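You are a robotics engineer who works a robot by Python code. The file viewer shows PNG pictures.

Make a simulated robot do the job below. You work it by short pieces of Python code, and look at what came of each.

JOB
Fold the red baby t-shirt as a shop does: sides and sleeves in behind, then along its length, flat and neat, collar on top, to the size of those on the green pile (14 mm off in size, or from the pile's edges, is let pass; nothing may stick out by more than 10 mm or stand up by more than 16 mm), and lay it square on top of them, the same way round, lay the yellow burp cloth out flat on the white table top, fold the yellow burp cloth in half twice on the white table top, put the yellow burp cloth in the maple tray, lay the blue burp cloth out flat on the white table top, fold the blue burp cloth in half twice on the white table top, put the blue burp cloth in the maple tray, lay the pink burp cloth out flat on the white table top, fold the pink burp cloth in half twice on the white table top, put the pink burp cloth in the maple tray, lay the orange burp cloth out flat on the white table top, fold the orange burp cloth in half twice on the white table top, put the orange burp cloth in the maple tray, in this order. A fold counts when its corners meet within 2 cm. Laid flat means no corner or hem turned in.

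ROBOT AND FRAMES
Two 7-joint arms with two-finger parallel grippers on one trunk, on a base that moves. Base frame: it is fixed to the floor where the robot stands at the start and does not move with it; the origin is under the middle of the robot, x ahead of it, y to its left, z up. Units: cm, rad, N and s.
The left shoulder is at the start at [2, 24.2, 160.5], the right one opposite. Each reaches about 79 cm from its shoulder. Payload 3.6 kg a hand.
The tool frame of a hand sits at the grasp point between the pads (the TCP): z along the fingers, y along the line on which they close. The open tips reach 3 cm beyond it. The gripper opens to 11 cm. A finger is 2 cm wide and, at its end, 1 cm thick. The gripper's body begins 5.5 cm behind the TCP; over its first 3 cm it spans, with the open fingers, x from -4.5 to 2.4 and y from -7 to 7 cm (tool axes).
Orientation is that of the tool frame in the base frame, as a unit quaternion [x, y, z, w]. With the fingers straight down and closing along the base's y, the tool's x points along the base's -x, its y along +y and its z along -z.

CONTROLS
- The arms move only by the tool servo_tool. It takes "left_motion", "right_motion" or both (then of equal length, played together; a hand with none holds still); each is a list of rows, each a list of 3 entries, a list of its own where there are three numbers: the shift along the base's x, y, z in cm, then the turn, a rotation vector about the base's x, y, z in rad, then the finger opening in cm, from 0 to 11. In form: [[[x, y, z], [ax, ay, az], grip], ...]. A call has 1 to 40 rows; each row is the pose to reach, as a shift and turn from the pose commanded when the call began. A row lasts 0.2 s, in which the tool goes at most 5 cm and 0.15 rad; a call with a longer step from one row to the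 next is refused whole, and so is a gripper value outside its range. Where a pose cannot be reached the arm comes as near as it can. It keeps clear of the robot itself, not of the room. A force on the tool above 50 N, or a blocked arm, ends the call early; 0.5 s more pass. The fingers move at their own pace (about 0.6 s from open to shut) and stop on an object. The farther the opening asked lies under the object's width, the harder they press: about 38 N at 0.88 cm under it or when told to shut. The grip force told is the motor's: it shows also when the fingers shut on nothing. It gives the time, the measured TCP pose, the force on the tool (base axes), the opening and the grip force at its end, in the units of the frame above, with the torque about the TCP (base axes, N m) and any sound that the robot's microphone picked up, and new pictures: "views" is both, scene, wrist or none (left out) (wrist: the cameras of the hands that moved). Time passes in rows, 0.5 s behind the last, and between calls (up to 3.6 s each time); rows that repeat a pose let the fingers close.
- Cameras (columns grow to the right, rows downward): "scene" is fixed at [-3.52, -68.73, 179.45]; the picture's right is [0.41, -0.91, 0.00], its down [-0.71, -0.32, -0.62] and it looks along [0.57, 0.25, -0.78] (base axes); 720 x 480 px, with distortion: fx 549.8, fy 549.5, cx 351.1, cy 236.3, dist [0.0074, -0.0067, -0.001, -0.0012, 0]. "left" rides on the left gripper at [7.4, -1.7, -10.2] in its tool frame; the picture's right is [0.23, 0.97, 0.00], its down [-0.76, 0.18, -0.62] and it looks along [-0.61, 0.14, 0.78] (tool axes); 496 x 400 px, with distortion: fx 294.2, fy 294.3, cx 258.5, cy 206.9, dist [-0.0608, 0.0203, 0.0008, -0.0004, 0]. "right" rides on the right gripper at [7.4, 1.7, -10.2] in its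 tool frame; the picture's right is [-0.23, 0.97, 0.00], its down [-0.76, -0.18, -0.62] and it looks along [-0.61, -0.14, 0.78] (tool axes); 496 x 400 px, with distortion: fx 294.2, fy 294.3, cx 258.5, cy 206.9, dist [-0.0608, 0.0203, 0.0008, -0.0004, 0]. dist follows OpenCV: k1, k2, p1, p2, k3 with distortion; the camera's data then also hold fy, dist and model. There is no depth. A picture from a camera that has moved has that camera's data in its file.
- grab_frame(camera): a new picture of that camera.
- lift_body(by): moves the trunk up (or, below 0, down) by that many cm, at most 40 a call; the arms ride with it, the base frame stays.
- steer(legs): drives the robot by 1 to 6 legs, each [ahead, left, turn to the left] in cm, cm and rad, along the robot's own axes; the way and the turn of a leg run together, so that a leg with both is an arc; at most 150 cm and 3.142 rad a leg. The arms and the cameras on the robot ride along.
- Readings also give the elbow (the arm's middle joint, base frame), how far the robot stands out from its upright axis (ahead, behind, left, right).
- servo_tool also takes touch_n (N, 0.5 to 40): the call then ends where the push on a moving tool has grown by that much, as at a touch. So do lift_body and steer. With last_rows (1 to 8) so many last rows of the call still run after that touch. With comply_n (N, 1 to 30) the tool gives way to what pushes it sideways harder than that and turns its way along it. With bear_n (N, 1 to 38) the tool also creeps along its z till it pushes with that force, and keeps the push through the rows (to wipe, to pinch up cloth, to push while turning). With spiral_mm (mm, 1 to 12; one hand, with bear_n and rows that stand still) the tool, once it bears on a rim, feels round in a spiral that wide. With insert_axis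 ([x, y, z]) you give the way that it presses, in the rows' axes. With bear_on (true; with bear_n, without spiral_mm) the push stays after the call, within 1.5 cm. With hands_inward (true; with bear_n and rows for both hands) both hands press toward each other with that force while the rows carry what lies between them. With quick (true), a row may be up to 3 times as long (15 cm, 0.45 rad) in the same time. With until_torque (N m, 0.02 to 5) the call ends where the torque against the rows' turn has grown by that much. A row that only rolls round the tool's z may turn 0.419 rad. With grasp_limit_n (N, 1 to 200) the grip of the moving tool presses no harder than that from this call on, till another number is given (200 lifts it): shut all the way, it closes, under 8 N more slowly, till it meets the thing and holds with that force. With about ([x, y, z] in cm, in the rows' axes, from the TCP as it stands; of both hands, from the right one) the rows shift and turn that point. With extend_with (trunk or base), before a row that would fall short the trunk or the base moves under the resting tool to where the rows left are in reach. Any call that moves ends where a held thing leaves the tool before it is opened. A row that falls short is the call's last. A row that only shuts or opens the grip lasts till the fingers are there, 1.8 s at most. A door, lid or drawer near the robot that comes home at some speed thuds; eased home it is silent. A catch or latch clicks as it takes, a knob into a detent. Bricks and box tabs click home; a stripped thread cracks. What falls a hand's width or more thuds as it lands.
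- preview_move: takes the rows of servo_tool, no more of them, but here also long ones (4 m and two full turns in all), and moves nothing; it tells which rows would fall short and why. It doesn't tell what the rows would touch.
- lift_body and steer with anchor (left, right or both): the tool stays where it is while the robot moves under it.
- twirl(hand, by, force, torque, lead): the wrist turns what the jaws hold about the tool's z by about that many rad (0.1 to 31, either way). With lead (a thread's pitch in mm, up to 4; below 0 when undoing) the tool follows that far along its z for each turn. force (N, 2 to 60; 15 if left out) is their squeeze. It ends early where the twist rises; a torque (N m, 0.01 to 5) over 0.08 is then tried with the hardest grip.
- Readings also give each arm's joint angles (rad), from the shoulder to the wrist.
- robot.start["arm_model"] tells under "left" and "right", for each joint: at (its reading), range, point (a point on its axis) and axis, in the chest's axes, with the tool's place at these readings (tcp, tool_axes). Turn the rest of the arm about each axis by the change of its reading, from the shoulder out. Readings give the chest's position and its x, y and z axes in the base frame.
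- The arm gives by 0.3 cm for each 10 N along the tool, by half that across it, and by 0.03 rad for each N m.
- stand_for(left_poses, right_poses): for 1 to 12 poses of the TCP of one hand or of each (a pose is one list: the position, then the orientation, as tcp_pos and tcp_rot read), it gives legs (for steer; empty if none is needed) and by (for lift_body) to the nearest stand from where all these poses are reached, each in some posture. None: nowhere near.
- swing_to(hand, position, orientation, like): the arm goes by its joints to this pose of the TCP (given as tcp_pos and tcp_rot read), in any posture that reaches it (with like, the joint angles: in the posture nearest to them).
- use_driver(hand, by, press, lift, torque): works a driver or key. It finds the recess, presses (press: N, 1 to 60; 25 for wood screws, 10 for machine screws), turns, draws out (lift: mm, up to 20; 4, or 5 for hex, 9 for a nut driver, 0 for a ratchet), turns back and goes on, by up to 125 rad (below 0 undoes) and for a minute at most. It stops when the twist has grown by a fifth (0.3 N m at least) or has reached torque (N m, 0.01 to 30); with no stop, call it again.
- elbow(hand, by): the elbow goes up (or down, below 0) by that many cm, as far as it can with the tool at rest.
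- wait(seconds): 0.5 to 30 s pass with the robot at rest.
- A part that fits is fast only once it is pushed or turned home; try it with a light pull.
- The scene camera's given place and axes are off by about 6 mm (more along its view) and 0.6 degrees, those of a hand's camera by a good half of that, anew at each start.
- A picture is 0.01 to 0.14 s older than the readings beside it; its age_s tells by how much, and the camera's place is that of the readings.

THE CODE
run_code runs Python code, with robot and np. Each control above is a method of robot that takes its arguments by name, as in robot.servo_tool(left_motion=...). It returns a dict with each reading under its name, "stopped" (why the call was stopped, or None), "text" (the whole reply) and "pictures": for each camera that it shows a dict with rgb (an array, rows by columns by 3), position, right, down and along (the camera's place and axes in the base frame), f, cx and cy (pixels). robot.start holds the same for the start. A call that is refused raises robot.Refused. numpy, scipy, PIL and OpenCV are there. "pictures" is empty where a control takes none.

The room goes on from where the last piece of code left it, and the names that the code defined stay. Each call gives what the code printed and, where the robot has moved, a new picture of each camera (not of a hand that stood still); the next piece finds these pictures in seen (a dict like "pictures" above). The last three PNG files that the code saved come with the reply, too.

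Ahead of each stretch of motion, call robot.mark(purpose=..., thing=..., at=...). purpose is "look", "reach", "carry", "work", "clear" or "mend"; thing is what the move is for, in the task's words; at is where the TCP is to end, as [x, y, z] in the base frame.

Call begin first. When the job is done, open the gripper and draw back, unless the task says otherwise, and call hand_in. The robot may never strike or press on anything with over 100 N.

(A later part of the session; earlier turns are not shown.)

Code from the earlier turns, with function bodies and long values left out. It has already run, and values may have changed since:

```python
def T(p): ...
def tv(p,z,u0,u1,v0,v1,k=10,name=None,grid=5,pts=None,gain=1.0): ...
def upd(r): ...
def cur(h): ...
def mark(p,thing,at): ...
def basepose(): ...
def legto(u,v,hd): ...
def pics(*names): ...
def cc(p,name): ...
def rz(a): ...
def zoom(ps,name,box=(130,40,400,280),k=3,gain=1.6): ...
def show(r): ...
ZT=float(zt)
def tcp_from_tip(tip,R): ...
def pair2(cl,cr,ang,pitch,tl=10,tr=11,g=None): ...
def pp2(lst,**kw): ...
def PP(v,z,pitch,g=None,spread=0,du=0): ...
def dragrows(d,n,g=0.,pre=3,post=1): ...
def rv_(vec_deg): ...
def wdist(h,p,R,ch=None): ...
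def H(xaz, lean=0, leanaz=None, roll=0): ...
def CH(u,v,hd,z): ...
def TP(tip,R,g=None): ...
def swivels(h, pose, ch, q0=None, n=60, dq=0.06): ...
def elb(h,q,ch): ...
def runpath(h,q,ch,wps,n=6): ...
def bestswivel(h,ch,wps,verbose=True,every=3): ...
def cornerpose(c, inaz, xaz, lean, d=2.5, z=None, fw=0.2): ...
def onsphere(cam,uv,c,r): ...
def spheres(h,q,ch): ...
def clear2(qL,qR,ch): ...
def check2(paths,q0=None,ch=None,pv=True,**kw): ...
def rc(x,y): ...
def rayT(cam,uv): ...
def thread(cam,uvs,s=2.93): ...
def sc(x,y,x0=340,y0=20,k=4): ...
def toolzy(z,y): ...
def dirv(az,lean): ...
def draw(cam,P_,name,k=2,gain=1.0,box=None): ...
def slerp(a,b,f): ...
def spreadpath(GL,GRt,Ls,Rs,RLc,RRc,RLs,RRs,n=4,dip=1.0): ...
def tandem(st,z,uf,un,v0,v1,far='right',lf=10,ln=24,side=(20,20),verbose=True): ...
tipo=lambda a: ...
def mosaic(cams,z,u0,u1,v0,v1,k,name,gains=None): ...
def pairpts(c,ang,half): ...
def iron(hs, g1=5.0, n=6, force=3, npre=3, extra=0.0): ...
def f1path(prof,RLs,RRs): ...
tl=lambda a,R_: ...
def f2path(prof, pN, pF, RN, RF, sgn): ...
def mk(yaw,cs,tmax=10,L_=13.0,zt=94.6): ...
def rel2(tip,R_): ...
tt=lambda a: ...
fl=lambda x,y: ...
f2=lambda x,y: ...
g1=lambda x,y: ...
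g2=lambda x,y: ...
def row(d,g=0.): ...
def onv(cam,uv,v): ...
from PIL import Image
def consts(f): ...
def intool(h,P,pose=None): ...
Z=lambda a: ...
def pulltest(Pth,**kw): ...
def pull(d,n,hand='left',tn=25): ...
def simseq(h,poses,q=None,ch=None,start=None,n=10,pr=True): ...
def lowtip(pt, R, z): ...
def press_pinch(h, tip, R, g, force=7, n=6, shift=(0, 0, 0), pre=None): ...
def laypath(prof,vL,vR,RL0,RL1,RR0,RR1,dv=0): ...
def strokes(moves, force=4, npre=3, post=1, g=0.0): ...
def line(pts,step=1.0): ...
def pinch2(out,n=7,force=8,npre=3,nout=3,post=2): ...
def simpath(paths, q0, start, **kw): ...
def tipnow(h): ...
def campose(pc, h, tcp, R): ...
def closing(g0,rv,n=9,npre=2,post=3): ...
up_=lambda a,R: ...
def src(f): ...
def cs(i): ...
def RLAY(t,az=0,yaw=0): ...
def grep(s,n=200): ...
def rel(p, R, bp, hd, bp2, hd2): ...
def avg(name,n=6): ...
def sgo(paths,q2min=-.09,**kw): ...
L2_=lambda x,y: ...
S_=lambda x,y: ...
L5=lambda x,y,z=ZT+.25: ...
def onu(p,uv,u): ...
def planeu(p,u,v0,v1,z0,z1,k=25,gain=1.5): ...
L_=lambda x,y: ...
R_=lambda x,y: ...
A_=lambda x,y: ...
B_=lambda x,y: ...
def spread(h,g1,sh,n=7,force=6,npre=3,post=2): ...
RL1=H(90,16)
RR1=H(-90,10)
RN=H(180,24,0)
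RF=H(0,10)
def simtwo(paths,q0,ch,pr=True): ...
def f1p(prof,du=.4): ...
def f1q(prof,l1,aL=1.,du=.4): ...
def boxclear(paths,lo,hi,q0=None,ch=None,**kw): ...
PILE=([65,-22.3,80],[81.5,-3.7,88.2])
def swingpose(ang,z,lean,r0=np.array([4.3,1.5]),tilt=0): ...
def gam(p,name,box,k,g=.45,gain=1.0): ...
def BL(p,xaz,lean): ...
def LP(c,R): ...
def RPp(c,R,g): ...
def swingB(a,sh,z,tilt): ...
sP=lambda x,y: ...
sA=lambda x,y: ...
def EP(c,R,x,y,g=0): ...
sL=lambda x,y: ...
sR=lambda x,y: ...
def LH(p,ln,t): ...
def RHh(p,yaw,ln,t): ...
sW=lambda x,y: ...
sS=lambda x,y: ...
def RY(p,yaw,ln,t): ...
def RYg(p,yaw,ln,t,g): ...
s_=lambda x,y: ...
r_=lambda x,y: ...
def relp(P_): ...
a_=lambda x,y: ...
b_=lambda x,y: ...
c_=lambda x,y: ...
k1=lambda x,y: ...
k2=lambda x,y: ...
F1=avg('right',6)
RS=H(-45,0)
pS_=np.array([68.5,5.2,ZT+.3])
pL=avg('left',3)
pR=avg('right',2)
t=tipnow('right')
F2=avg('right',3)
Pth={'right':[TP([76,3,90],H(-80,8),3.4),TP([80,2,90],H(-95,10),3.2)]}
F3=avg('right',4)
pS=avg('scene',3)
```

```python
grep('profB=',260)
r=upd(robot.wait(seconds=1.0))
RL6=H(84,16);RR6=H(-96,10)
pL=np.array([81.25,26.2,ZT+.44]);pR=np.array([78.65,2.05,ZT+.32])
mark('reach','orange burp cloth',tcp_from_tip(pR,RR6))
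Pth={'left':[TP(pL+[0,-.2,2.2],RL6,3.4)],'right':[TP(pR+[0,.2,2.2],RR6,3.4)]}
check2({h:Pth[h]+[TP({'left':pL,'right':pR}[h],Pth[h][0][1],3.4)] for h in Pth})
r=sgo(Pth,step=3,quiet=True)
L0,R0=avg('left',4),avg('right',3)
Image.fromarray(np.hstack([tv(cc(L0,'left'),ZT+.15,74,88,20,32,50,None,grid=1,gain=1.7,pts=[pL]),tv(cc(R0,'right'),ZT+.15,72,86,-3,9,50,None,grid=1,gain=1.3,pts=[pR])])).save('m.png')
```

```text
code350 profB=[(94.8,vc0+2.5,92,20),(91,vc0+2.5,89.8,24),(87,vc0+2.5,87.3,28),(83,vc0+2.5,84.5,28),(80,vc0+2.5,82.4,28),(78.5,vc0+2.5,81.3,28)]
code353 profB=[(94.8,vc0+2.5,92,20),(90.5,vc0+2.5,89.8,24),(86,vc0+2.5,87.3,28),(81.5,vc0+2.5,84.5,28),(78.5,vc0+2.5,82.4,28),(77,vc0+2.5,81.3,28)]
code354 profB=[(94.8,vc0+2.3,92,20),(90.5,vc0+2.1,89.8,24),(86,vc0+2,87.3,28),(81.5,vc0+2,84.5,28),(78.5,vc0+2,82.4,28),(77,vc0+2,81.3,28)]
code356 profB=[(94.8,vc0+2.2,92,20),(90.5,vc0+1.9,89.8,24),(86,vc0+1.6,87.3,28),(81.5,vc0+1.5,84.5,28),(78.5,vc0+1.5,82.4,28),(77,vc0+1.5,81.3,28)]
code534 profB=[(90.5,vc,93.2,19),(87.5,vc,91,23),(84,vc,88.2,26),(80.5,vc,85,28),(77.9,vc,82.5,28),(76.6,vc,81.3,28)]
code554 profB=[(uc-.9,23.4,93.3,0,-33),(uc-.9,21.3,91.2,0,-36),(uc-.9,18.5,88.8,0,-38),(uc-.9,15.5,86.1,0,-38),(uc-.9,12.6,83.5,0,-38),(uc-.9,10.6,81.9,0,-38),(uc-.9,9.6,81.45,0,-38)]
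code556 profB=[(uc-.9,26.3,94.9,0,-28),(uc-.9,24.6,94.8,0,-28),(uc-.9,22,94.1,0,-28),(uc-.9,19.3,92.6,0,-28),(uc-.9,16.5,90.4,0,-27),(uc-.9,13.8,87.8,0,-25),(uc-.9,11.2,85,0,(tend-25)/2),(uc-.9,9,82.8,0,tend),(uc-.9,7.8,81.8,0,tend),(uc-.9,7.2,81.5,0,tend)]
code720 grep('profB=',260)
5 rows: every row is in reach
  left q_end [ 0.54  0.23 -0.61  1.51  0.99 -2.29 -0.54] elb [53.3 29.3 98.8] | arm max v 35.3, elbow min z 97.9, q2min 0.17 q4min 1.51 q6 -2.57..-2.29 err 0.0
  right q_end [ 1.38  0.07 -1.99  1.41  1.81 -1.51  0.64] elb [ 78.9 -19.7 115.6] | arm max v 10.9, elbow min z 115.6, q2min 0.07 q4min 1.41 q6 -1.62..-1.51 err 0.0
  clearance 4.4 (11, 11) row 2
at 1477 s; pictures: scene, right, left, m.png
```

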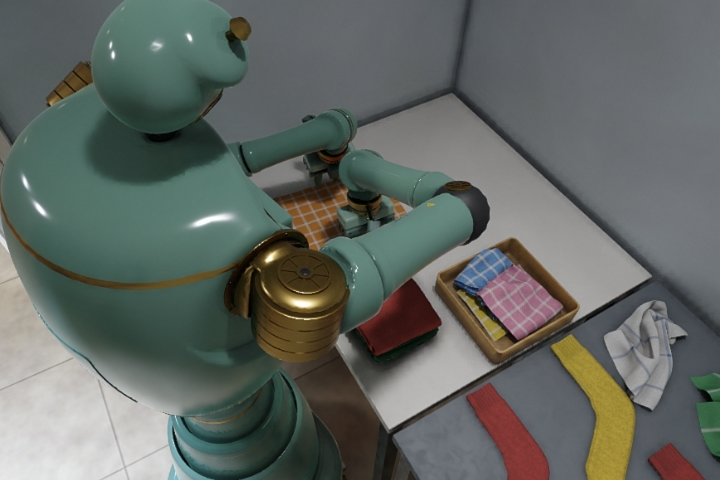

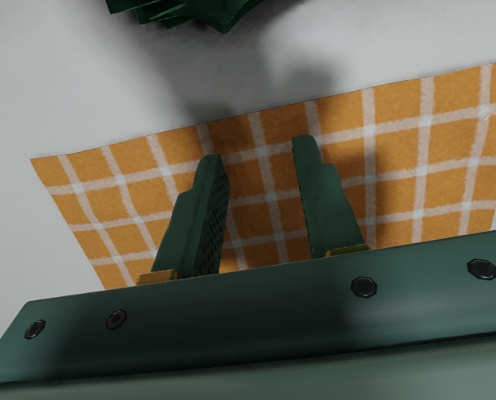

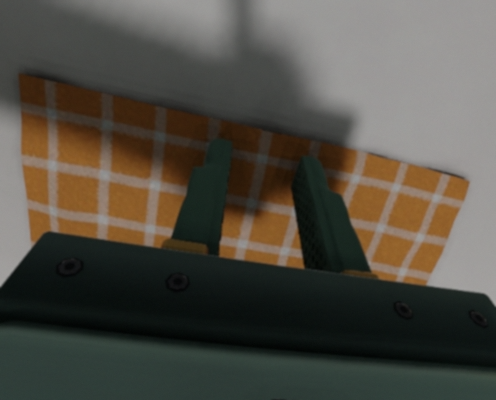

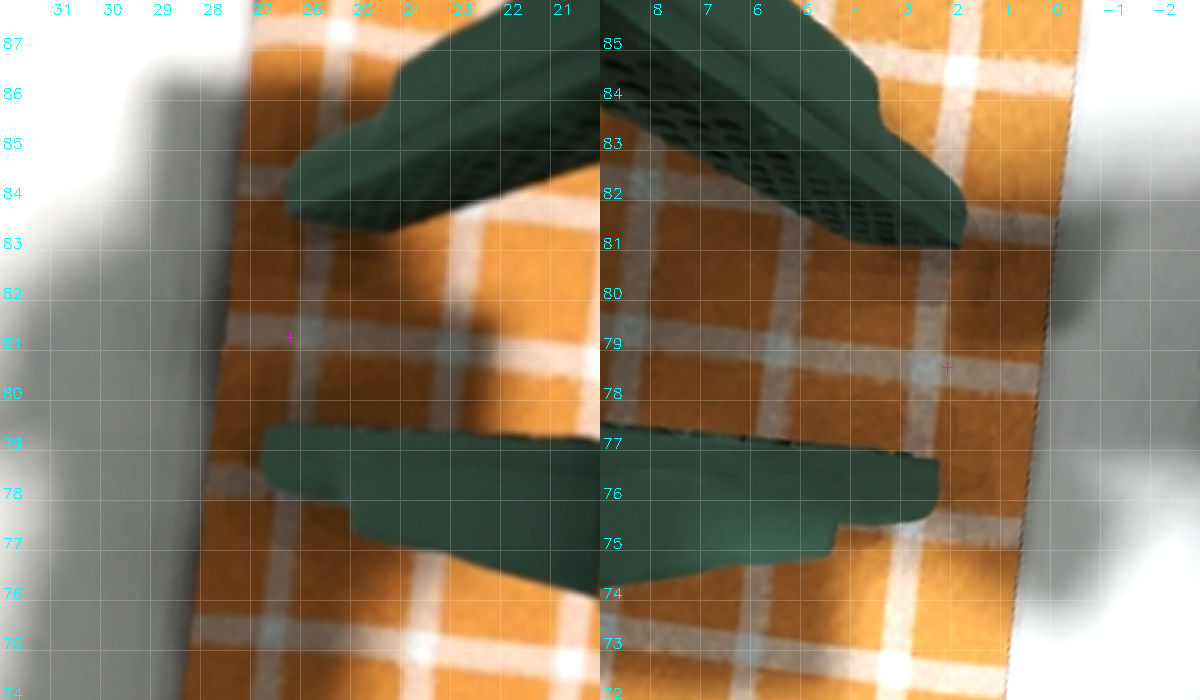

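```python
pL=np.array([81.38,26.1,ZT+.44]);pR=np.array([78.58,1.85,ZT+.32])
r=sgo({'left':[TP(pL+[0,0,.12],RL6,3.4)],'right':[TP(pR+[0,0,.12],RR6,3.4)]},step=1.3,quiet=True)
r=pinch2({'left':[.04,.4,0],'right':[-.04,-.4,0]})
P=pics('left','right');zoom(P,'b.png',box=(0,0,496,300),k=2,gain=1.5);print(tipnow('left'),tipnow('right'))
```

```text
t=1482.5 stopped: None
  > stops so far: 4, the hardest at 51 N
  left [81.3  25.65 83.39] z [ 0.03  0.27 -0.96] F [-1.22 -2.39  7.7 ] op 0.25 37.5 elb [53.36 29.29 98.77] q [ 0.54  0.23 -0.61  1.51  0.99 -2.28 -0.55]
  right [78.54  1.99 83.36] z [-0.01 -0.17 -0.99] F [1.16 2.47 7.8 ] op 0.21 38.3 elb [ 79.02 -20.32 115.69] q [ 1.38  0.1  -2.    1.45  1.79 -1.5   0.65]
[81.4  26.46 80.5 ] [78.5   1.49 80.4 ]
at 1483 s; pictures: scene, right, left, b.png
```

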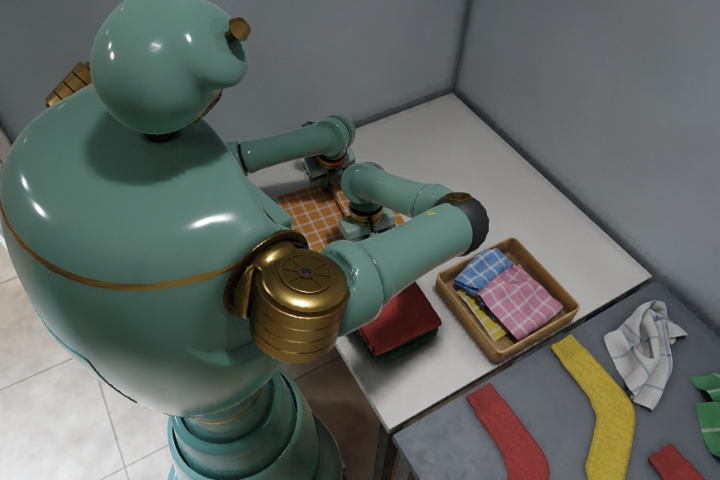

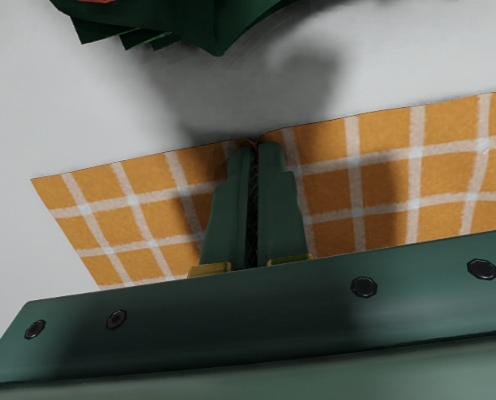

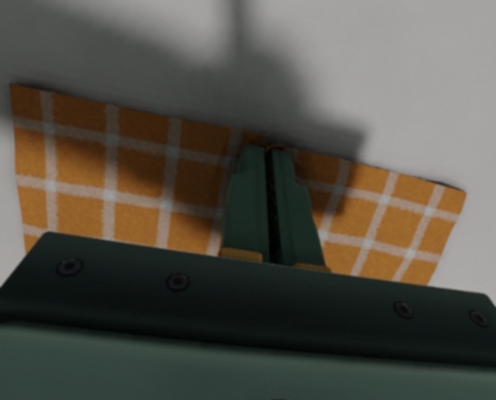

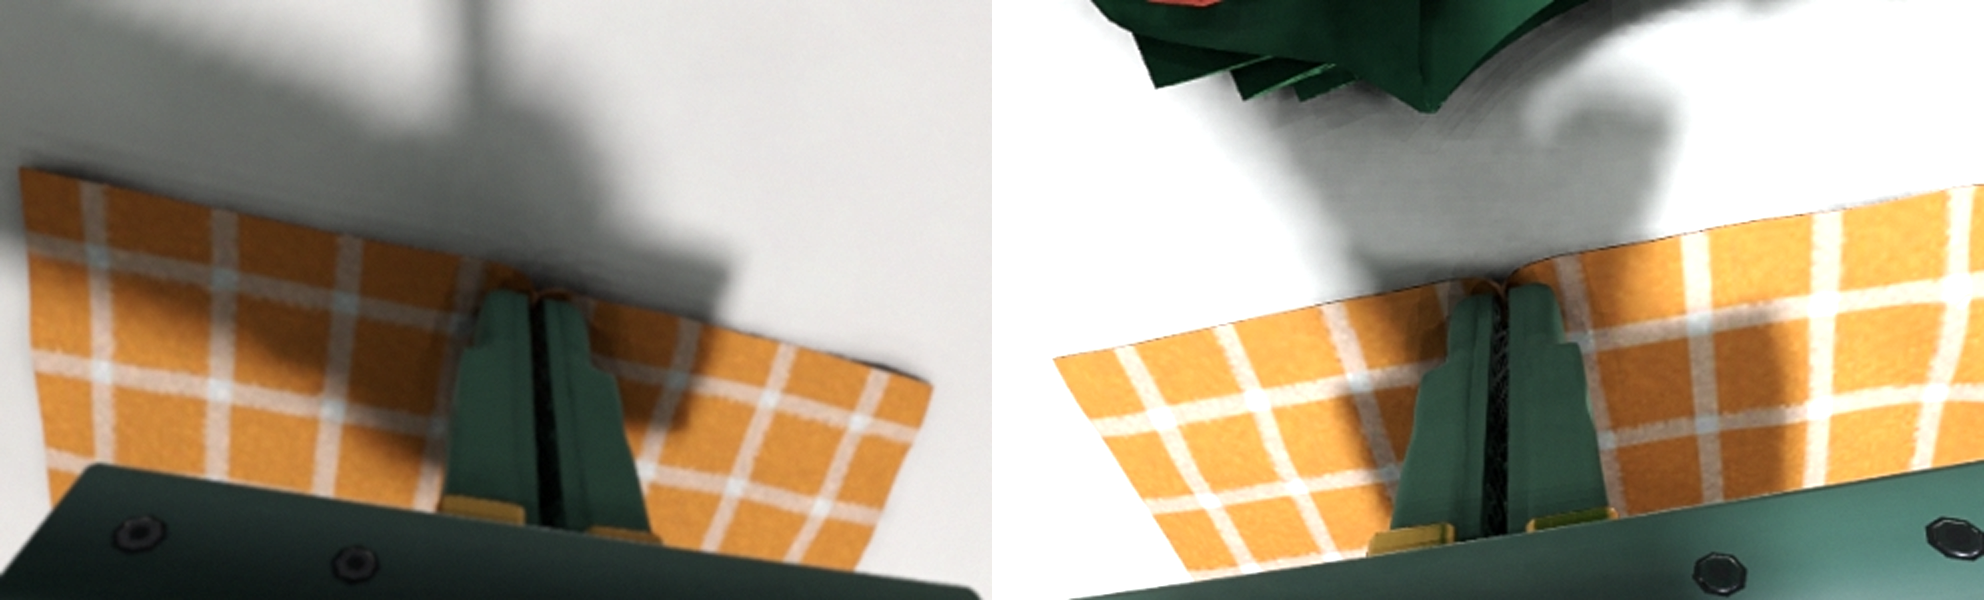

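```python
pL=tipnow('left');pR=tipnow('right');SEP=np.linalg.norm((pL-pR)[:2])-.15;c0=(pL+pR)/2;y0=-np.degrees(np.arctan2(pL[0]-pR[0],pL[1]-pR[1]));print(SEP,c0,y0)
def f1o(prof):
    L=[];R_=[]
    for u_,v_,z_,a,y in prof:
        d=rz(y).apply([0,SEP/2,0]);Ry=rv_([0,0,y])
        L.append(TP(np.array([u_,v_,z_+.13])+d,Ry*tl(a if a<17 else 17+(a-17)*.8,RL1),0));R_.append(TP(np.array([u_,v_,z_])-d,Ry*tl(a,RR1),0))
    return {'left':L,'right':R_}
profA=[(c0[0],c0[1],80.9,0,y0),(c0[0]+.8,c0[1]+.1,84.5,3,y0),(84.3,14.6,89,9,-5),(88.6,15.4,92,14,-2.5),(92.5,16,93.8,17,-1)]
profB=[(90.5,16,93.2,19,-1),(87.5,16,91,23,-1),(84,16,88.2,26,-1),(80.5,16,85,28,-1),(77.9,16,82.5,28,-1),(76.6,16,81.3,28,-1)]
Pth=f1o(profA);q=check2(Pth,pv=False);check2(f1o(profB),q0=q,pv=False)
mark('work','orange burp cloth',Pth['right'][-1][0])
r=sgo(Pth,step=[.5,2,2.8,2.8,2.5])
P=pics('scene','left','right');zoom(P[1:],'a.png',box=(0,0,496,300),k=2,gain=1.6);zoom([P[0]],'b.png',box=(260,100,460,260),k=6,gain=1.6)
```

```text
24.983962727759316 [79.95 13.98 80.45] -6.6428496727907955
  left q_end [ 0.82  0.18 -0.52  1.46  0.97 -2.26 -0.53] elb [ 60.3  29.8 104.1] | arm max v 35.8, elbow min z 98.9, q2min 0.18 q4min 1.46 q6 -2.48..-2.26 err 0.0
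  right q_end [ 1.65  0.08 -1.92  1.34  1.83 -1.67  0.53] elb [ 80.4 -19.3 124. ] | arm max v 12.2, elbow min z 116.7, q2min 0.08 q4min 1.34 q6 -1.67..-1.53 err 0.0
  clearance 5.5 (11, 11) row 0
  left q_end [ 0.23  0.54 -0.65  1.98  0.61 -1.79 -0.45] elb [42.  36.1 98.4] | arm max v 42.1, elbow min z 98.4, q2min 0.17 q4min 1.48 q6 -2.39..-1.79 err 0.0
  right q_end [ 1.44 -0.14 -2.23  1.64  1.5  -1.71  1.29] elb [ 77.2 -13.4 117.2] | arm max v 12.3, elbow min z 116.9, q2min -0.14 q4min 1.37 q6 -1.71..-1.54 err 0.0
  clearance 5.5 (11, 11) row 6
t=1485.1 stopped: None
  > stops so far: 4, the hardest at 51 N
  left [91.71 27.73 96.39] z [ 0.28  0.27 -0.92] F [ 0.03 -1.22  1.1 ] op 0.2 38.2 elb [ 59.86  29.62 103.76] q [ 0.81  0.19 -0.52  1.47  0.97 -2.26 -0.54]
  right [91.5   3.98 96.2 ] z [ 0.28 -0.18 -0.94] F [-0.42  2.42 -0.2 ] op 0.21 37.9 elb [ 80.51 -19.42 123.63] q [ 1.64  0.08 -1.92  1.33  1.83 -1.67  0.54]
at 1487 s; pictures: scene, right, left, a.png, b.png
```

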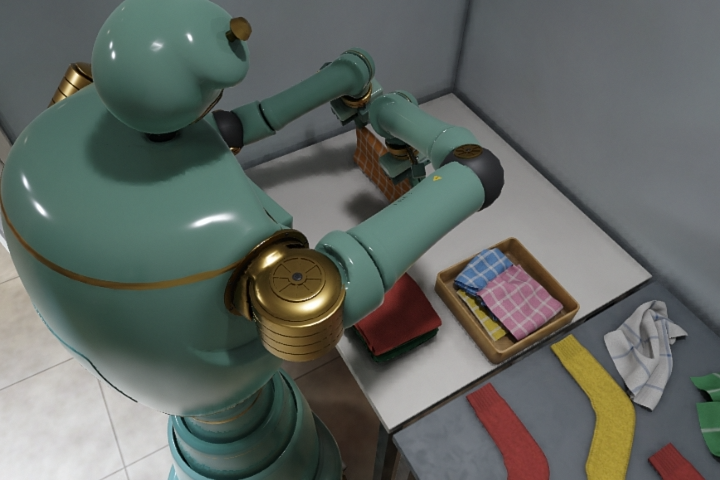

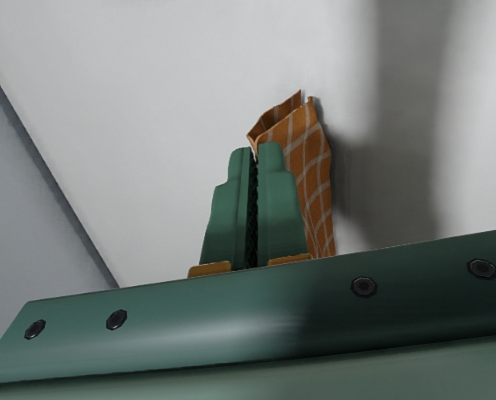

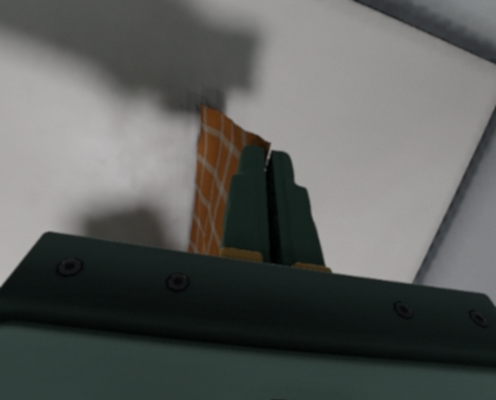

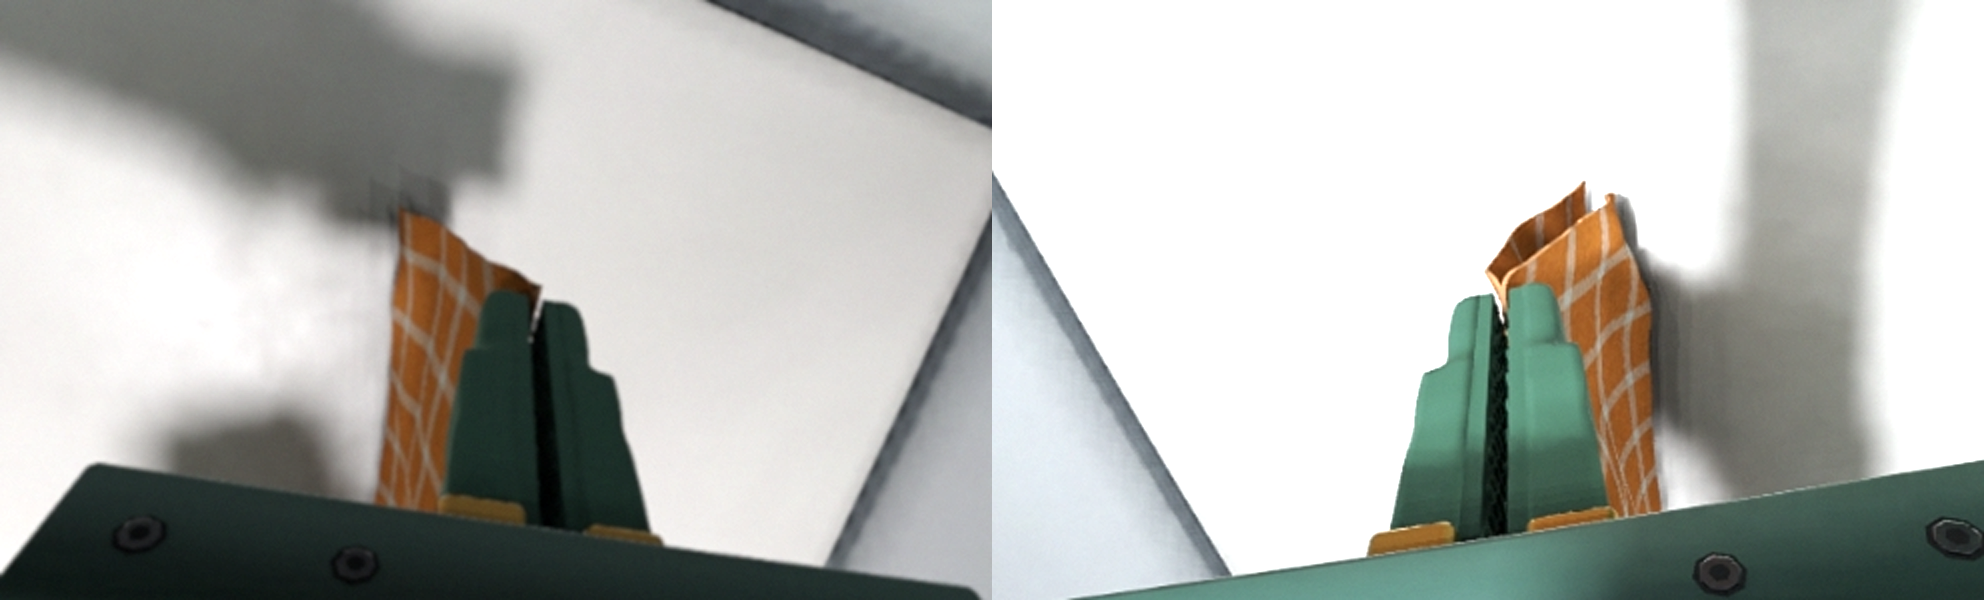

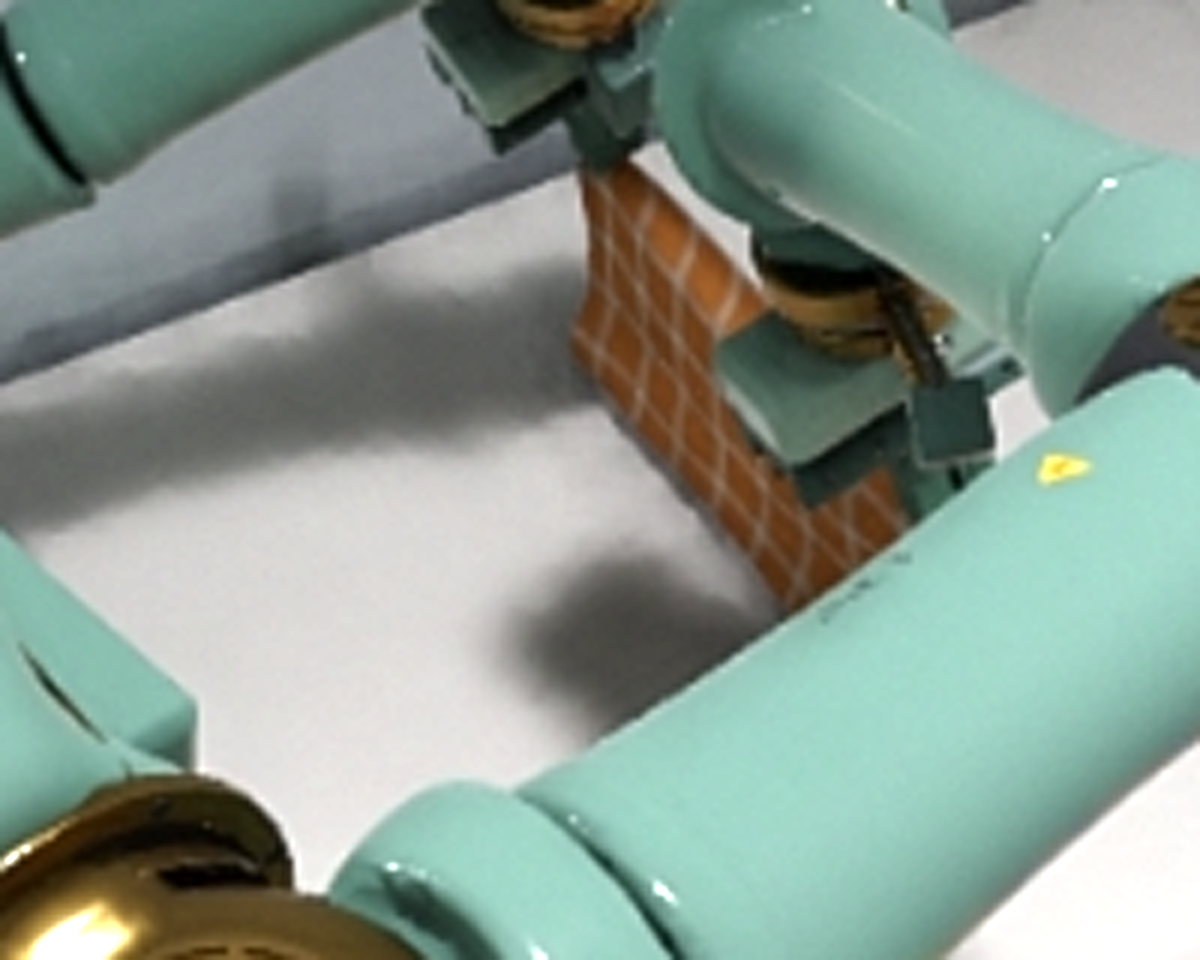

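```python
r=upd(robot.elbow(hand='left',by=-1.6));print(T(r['left_elbow']).round(1),r['left_joint angles'])
profB=[(90.5,16,93.3,19,-1),(87.5,16,91.3,23,-1),(84,16,88.3,26,-1),(80.5,16,85,28,-1),(77.9,16,82.5,28,-1),(76.6,16,81.3,28,-1)]
Pth=f1o(profB);check2(Pth,pv=False)
r=sgo(Pth,step=[2,2.8,3,3,2.4,1.5],vmax=41.0)
S0,L0,R0=avg('scene',4),avg('left',5),avg('right',4)
zoom([L0,R0],'a.png',box=(0,0,496,300),k=2,gain=1.6)
mosaic([cc(S0,'scene'),cc(L0,'left'),cc(R0,'right')],ZT+.6,70,100,-2,34,18,'m.png',gains=[1.3,1.6,1.3])
```

```text
[ 60.1  26.5 102.8] [0.756, 0.082, -0.374, 1.473, 0.817, -2.274, -0.649]
  left q_end [ 0.14  0.42 -0.51  1.98  0.53 -1.79 -0.59] elb [40.7 32.8 96.7] | arm max v 38.8, elbow min z 96.6, q2min 0.09 q4min 1.54 q6 -2.29..-1.79 err 0.0
  right q_end [ 1.45 -0.15 -2.23  1.64  1.5  -1.71  1.29] elb [ 77.3 -13.3 117.3] | arm max v 12.3, elbow min z 117.3, q2min -0.15 q4min 1.40 q6 -1.71..-1.67 err 0.0
  clearance 5.5 (11, 11) row 1
t=1490.5 stopped: None
  > stops so far: 4, the hardest at 51 N
  left [75.32 27.56 84.09] z [ 0.42  0.27 -0.87] F [0.24 0.18 0.1 ] op 0.2 37.7 elb [40.43 32.99 96.49] q [ 0.13  0.42 -0.5   1.99  0.53 -1.79 -0.6 ]
  right [74.88  4.22 83.82] z [ 0.46 -0.19 -0.87] F [-0.12  0.16  0.3 ] op 0.21 37.7 elb [ 77.29 -14.1  115.86] q [ 1.4  -0.13 -2.18  1.62  1.49 -1.78  1.28]
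at 1491 s; pictures: scene, right, left, a.png, m.png
```

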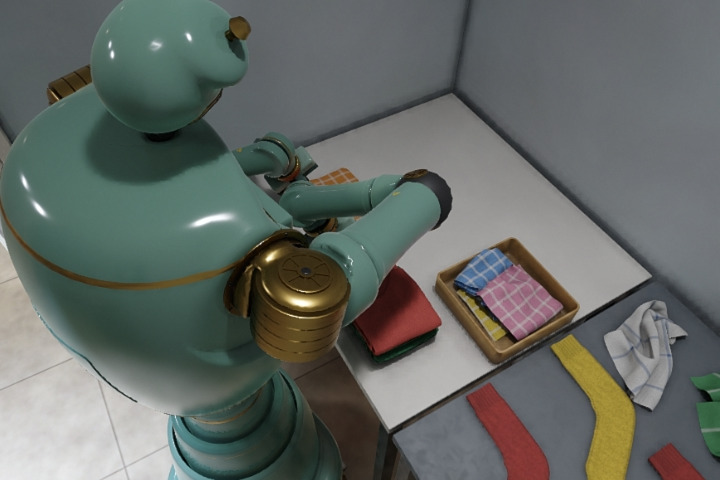

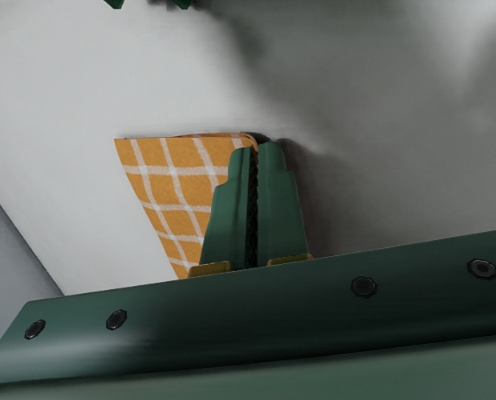

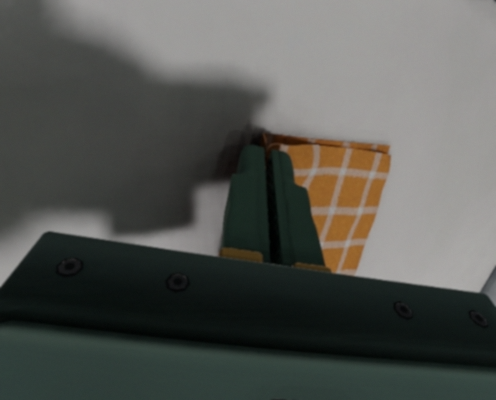

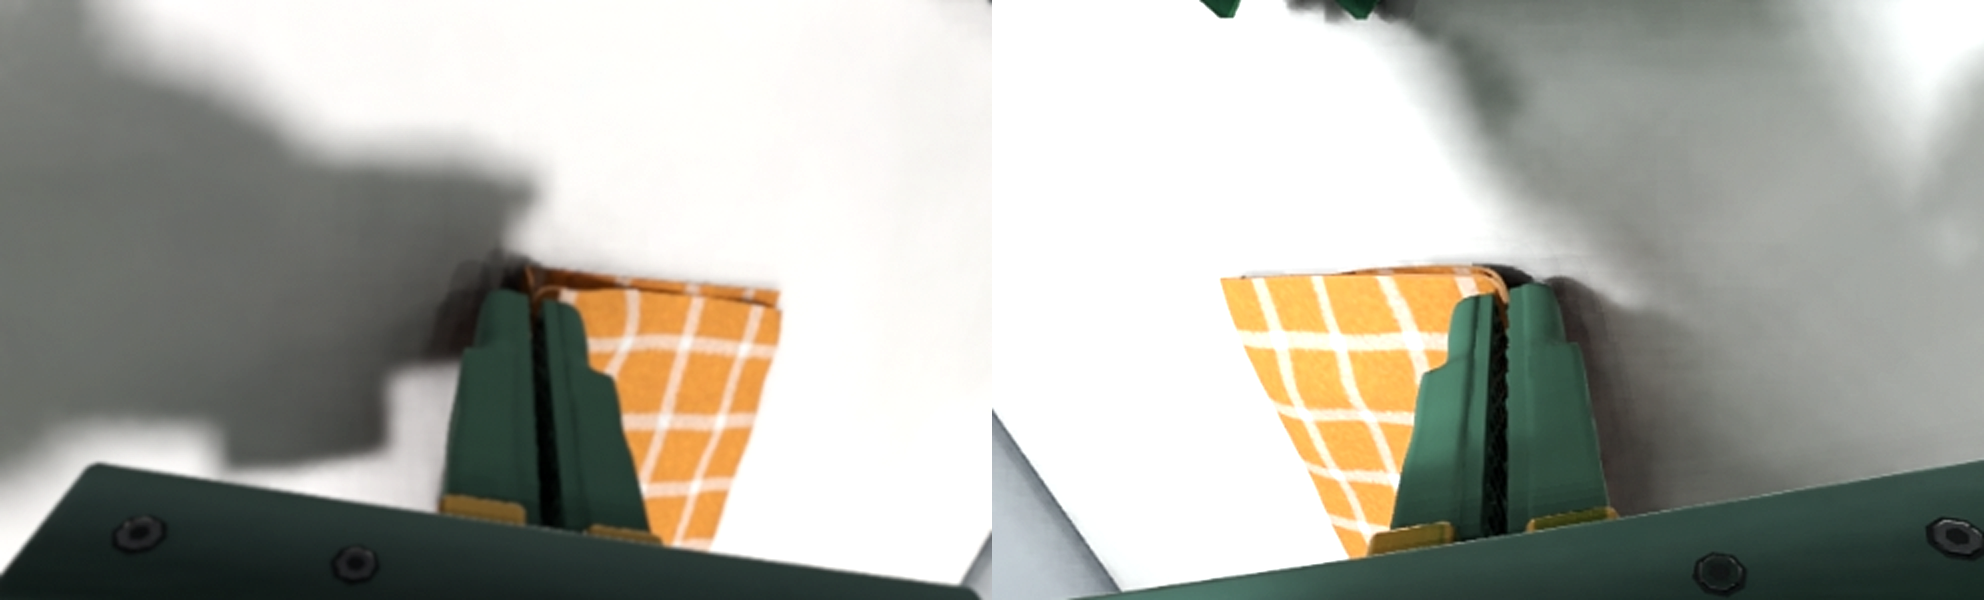

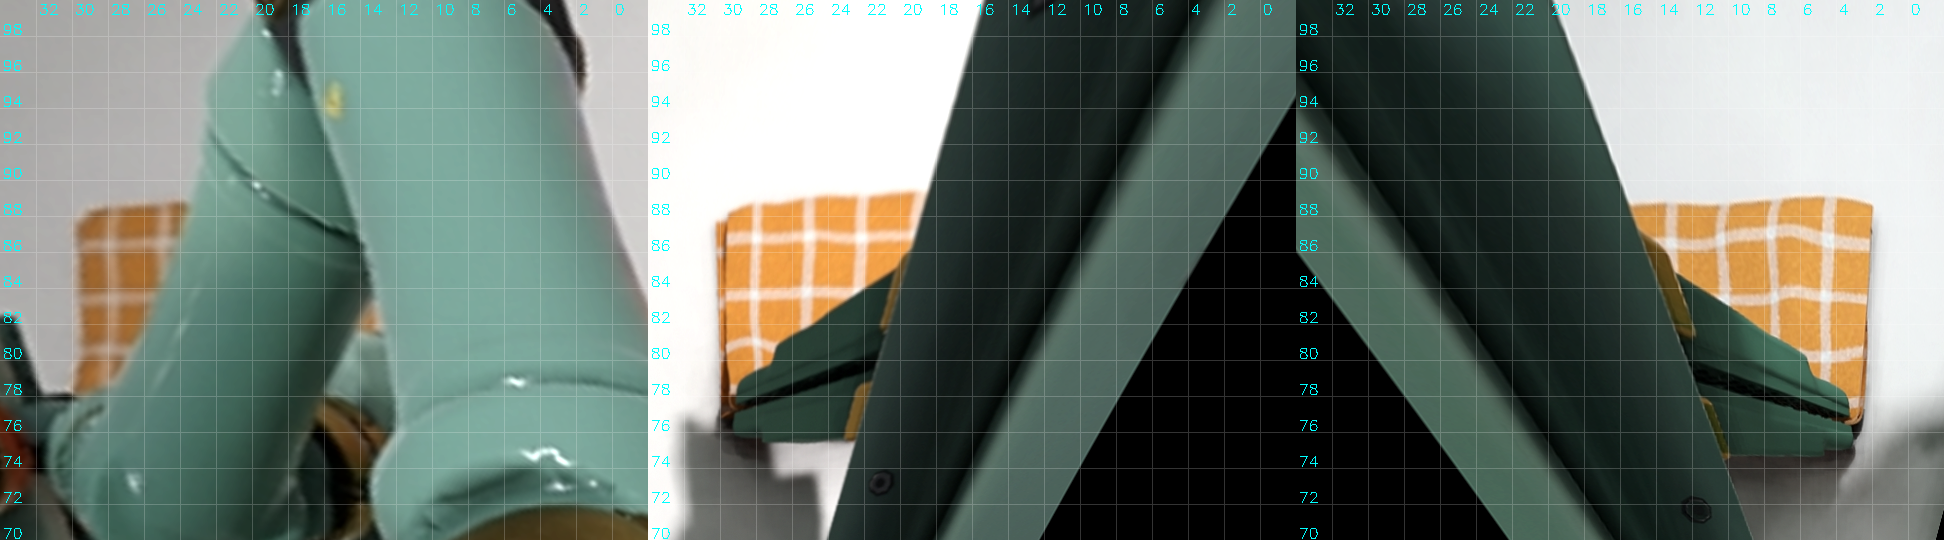

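```python
bp,hd=basepose();bp=np.array(bp)[:2];b2=(43.3,-2.7,17)
tl_,tr_=tipnow('left'),tipnow('right');RL0=cur('left')[1];RR0=cur('right')[1]
pN=np.array([77.2,16.1,ZT+.85]);pF=np.array([87.0,16.1,ZT+.55])
hl=rel(pN+[-.8,1.5,6],RN,bp,hd,b2[:2],b2[2]);hr=rel(pF+[0,0,6],RF,bp,hd,b2[:2],b2[2]);print(hl[0],hr[0])
Pth={'left':[TP(tl_+[-.6,0,.25],RL0,1.8),TP(tl_+[-1.2,-.8,3],RL0,2.2),TP([76,22.5,87.5],slerp(RL0,hl[1],.5),3.6)],
     'right':[TP(tr_+[-.6,0,.25],RR0,1.8),TP(tr_+[-1.0,.3,3],RR0,2.2),TP([82,4,88],slerp(RR0,hr[1],.5),3.6)]}
q=check2(Pth,pv=False)
mark('clear','orange burp cloth',Pth['right'][-1][0])
r=sgo(Pth,step=[1,3,4],vmax=41.0)
S0,L0,R0=avg('scene',5),avg('left',5),avg('right',5)
zoom([L0,R0],'a.png',box=(0,0,496,300),k=2,gain=1.6)
mosaic([cc(S0,'scene'),cc(L0,'left'),cc(R0,'right')],ZT+.6,70,96,-2,34,18,'m.png',gains=[1.3,1.6,1.3])
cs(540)
```

```text
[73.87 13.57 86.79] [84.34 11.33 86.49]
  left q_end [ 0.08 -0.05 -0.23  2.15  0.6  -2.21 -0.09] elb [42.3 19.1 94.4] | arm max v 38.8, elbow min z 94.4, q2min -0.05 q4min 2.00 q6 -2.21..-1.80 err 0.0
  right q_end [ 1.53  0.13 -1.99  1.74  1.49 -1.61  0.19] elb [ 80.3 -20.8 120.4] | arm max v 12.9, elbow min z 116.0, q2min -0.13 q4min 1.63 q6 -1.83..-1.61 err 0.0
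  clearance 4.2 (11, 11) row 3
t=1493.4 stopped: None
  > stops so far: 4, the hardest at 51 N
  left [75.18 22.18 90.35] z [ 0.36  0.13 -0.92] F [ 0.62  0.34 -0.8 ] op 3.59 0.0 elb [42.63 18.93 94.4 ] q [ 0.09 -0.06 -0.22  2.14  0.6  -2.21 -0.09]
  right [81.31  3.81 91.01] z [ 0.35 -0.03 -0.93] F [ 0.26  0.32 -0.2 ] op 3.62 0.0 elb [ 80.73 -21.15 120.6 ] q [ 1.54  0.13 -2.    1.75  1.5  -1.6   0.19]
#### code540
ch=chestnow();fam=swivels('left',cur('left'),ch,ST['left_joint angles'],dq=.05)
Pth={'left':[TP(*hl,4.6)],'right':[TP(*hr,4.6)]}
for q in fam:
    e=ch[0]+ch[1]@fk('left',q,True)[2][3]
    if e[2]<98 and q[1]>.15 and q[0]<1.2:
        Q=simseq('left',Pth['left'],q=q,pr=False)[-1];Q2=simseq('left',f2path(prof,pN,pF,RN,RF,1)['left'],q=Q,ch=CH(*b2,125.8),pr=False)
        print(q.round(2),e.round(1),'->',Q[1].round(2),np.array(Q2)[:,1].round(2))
at 1493 s; pictures: scene, right, left, a.png, m.png
```

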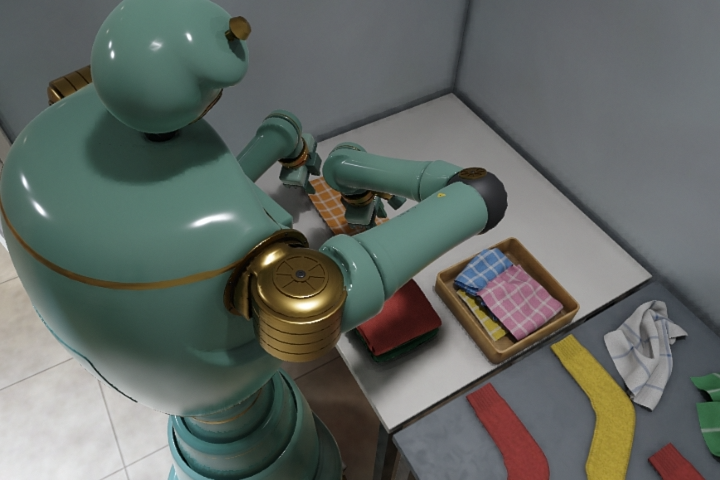

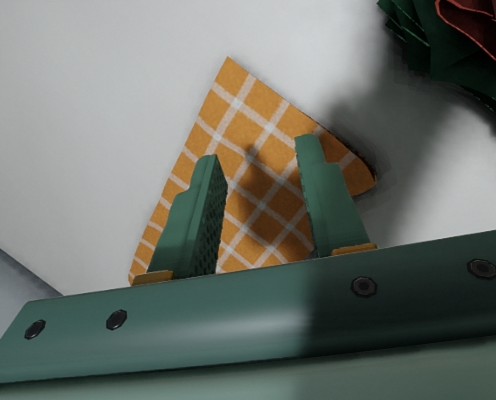

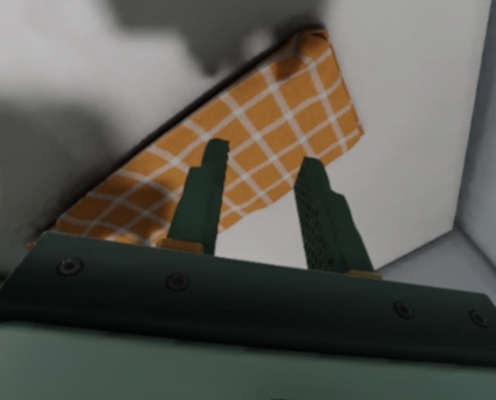

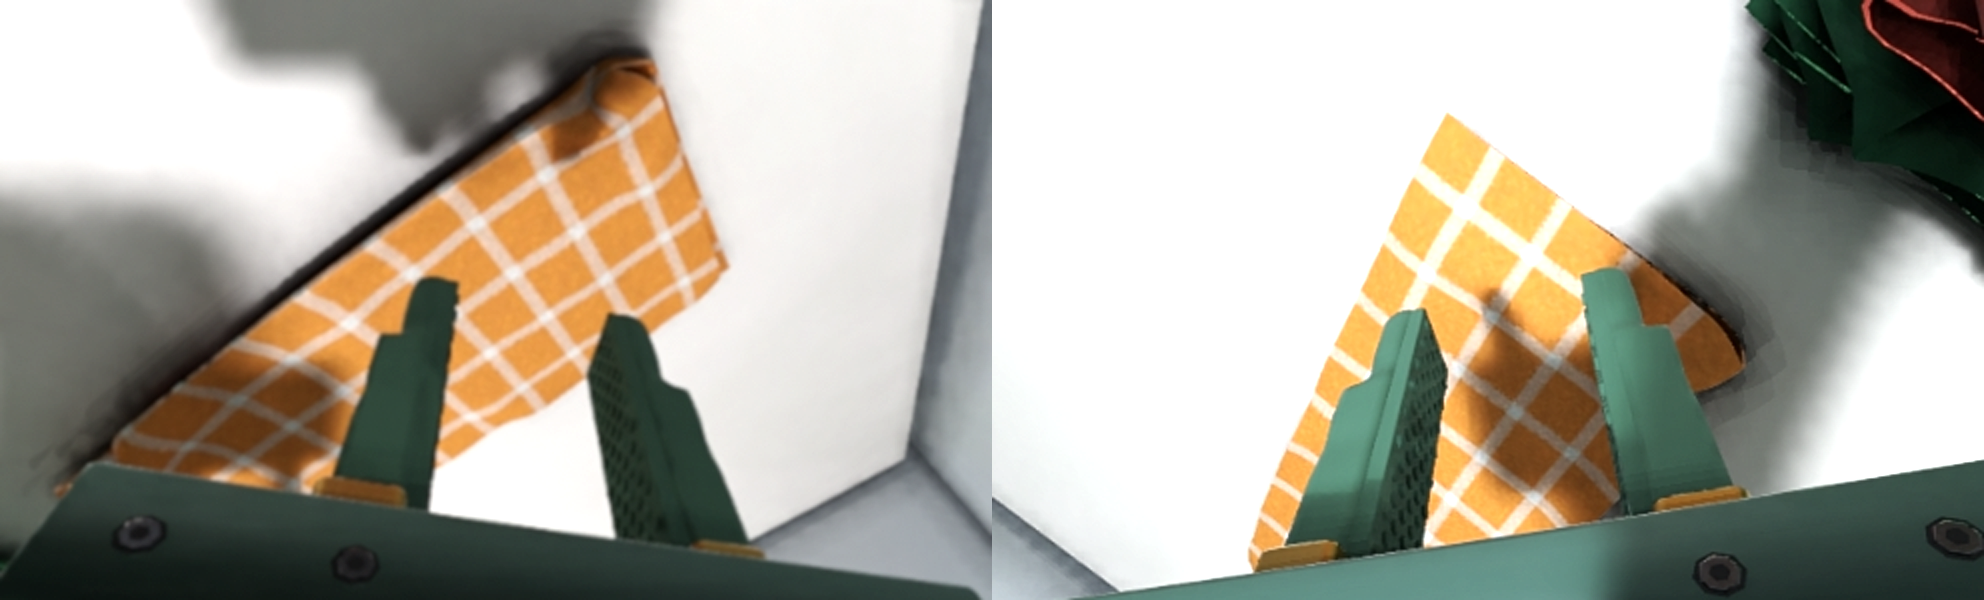

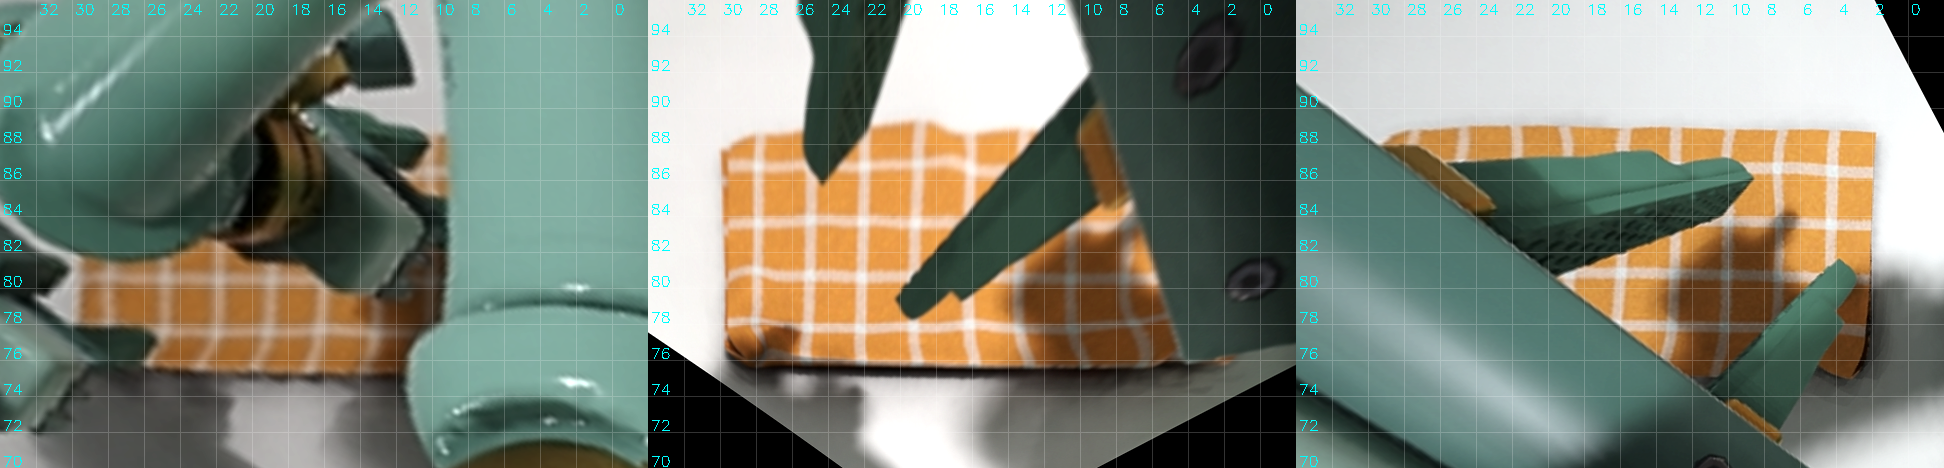

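```python
mark('reach','orange burp cloth',tcp_from_tip(pN,RN))
r=upd(robot.elbow(hand='left',by=3.5));print(T(r['left_elbow']).round(1),r['left_joint angles'],r['stopped'])
Pth={'left':[TP(*hl,5.5)],'right':[TP(*hr,5.5)]}
q=check2(Pth,pv=False)
prof=[(82.1,16.1,ZT+.55,0,0),(82,21,88,0,-15),(81.5,26,94.4,0,-28),(81.5,16,89.7,0,-24),(81.5,7.6,81.4,0,-14)]
o=simtwo(f2path(prof,pN,pF,RN,RF,1),q,CH(*b2,125.8))
```

```text
[45.3 34.1 98.1] [0.314, 0.445, -0.623, 2.145, 0.993, -2.206, 0.504] None
  left q_end [ 0.1   0.17 -0.58  2.2   0.75 -2.12  1.06] elb [41.1 25.1 94.7] | arm max v 39.8, elbow min z 94.7, q2min 0.17 q4min 2.14 q6 -2.21..-2.12 err 0.0
  right q_end [ 1.44 -0.05 -1.86  1.27  1.68 -1.5  -0.98] elb [ 78.4 -15.6 117.9] | arm max v 19.1, elbow min z 117.9, q2min -0.05 q4min 1.27 q6 -1.58..-1.49 err 0.0
  clearance 2.9 (13, 17) row 5
   l [76.  16.1 83.5] q [ 0.12  0.23 -0.68  2.    0.6  -1.81  1.  ] elb [43. 28. 95.] maxv 33.9 marg 0.33 q4min 2.00 err 0.0
   l [75.9 20.3 90.9] q [ 0.15  0.14 -0.62  2.17  0.61 -2.28  1.03] elb [44. 26. 95.] maxv 33.8 marg 0.34 q4min 2.02 err 0.0
   l [75.4 24.7 97.1] q [ 0.19  0.08 -0.56  2.29  0.59 -2.59  0.96] elb [46. 24. 95.] maxv 31.6 marg 0.23 q4min 2.19 err 0.0
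   l [75.4 14.9 92.5] q [ 0.16 -0.01 -0.81  2.11  0.42 -2.47  1.14] elb [46. 21. 95.] maxv 30.1 marg 0.24 q4min 2.11 err 0.0
   l [75.4  6.9 84.4] q [ 0.19  0.01 -0.99  1.84  0.36 -2.1   1.28] elb [46. 21. 95.] maxv 27.7 marg 0.40 q4min 1.84 err 0.0
   r [86.5 16.1 83.4] q [ 1.3  -0.11 -1.9   1.07  1.58 -1.38 -1.1 ] elb [ 80. -10. 114.] maxv 23.6 marg 0.29 q4min 1.07 err 0.0
   r [86.4 20.2 90.9] q [ 1.4  -0.02 -1.79  1.29  1.5  -1.25 -1.02] elb [ 83. -12. 117.] maxv 25.8 marg 0.30 q4min 1.10 err 0.0
   r [85.9 24.6 97. ] q [ 1.44 -0.   -1.69  1.37  1.41 -1.13 -0.99] elb [ 83. -13. 119.] maxv 28.2 marg 0.39 q4min 1.30 err 0.0
   r [85.9 14.8 92.4] q [ 1.4   0.26 -1.78  1.66  1.3  -1.13 -0.91] elb [ 85. -21. 117.] maxv 27.3 marg 0.43 q4min 1.40 err 0.0
   r [85.9  6.9 84.3] q [ 1.31  0.35 -1.9   1.66  1.23 -1.15 -0.95] elb [ 84. -24. 114.] maxv 18.4 marg 0.67 q4min 1.66 err 0.0
   clear [np.float64(2.9), np.float64(2.9), np.float64(2.9), np.float64(2.9), np.float64(2.9)]
at 1495 s; pictures: scene
```

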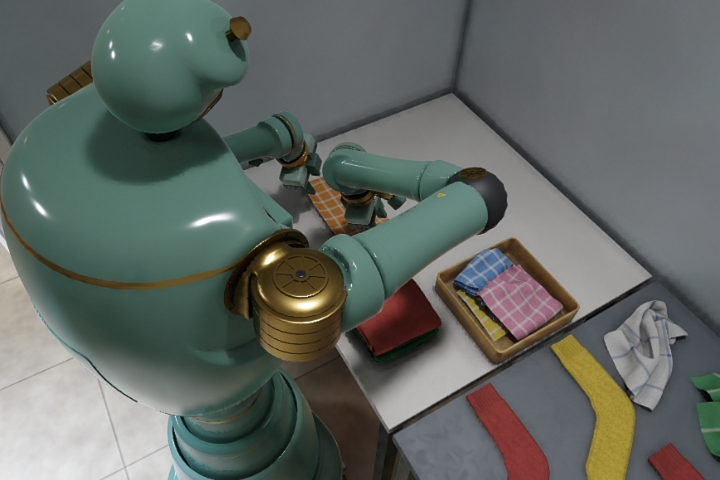

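```python
r=sgo(Pth,step=3.5,cmin=1.5,quiet=True)
r=upd(robot.steer(legs=[legto(*b2)]));show(r);print(basepose(),tipnow('left').round(1),tipnow('right').round(1))
S0,L0,R0=avg('scene',3),avg('left',5),avg('right',4)
zoom([L0,R0],'a.png',box=(0,0,496,300),k=2,gain=1.6)
mosaic([cc(L0,'left'),cc(R0,'right')],ZT+.6,72,92,0,32,30,'m.png',gains=[1.6,1.3])
```

```text
t=1498.3 stopped: None
  > stops so far: 4, the hardest at 51 N
  left [75.08 17.74 89.69] z [ 0.41 -0.   -0.91] F [-0.92  0.57 -0.8 ] op 5.5 0.0 elb [42.77 26.48 94.4 ] q [ 0.09  0.17 -0.56  2.21  0.76 -2.14  1.05]
  right [85.99 16.25 89.19] z [ 0.18 -0.   -0.98] F [-0.3  0.4 -0.7] op 5.52 0.0 elb [ 82.89 -11.15 117.9 ] q [ 1.43 -0.05 -1.86  1.28  1.68 -1.51 -0.96]
(array([43.85, -2.21]), np.float64(17.026730745065095)) [76.3 17.7 86.9] [86.5 16.2 86.2]
at 1498 s; pictures: scene, right, left, a.png, m.png
```

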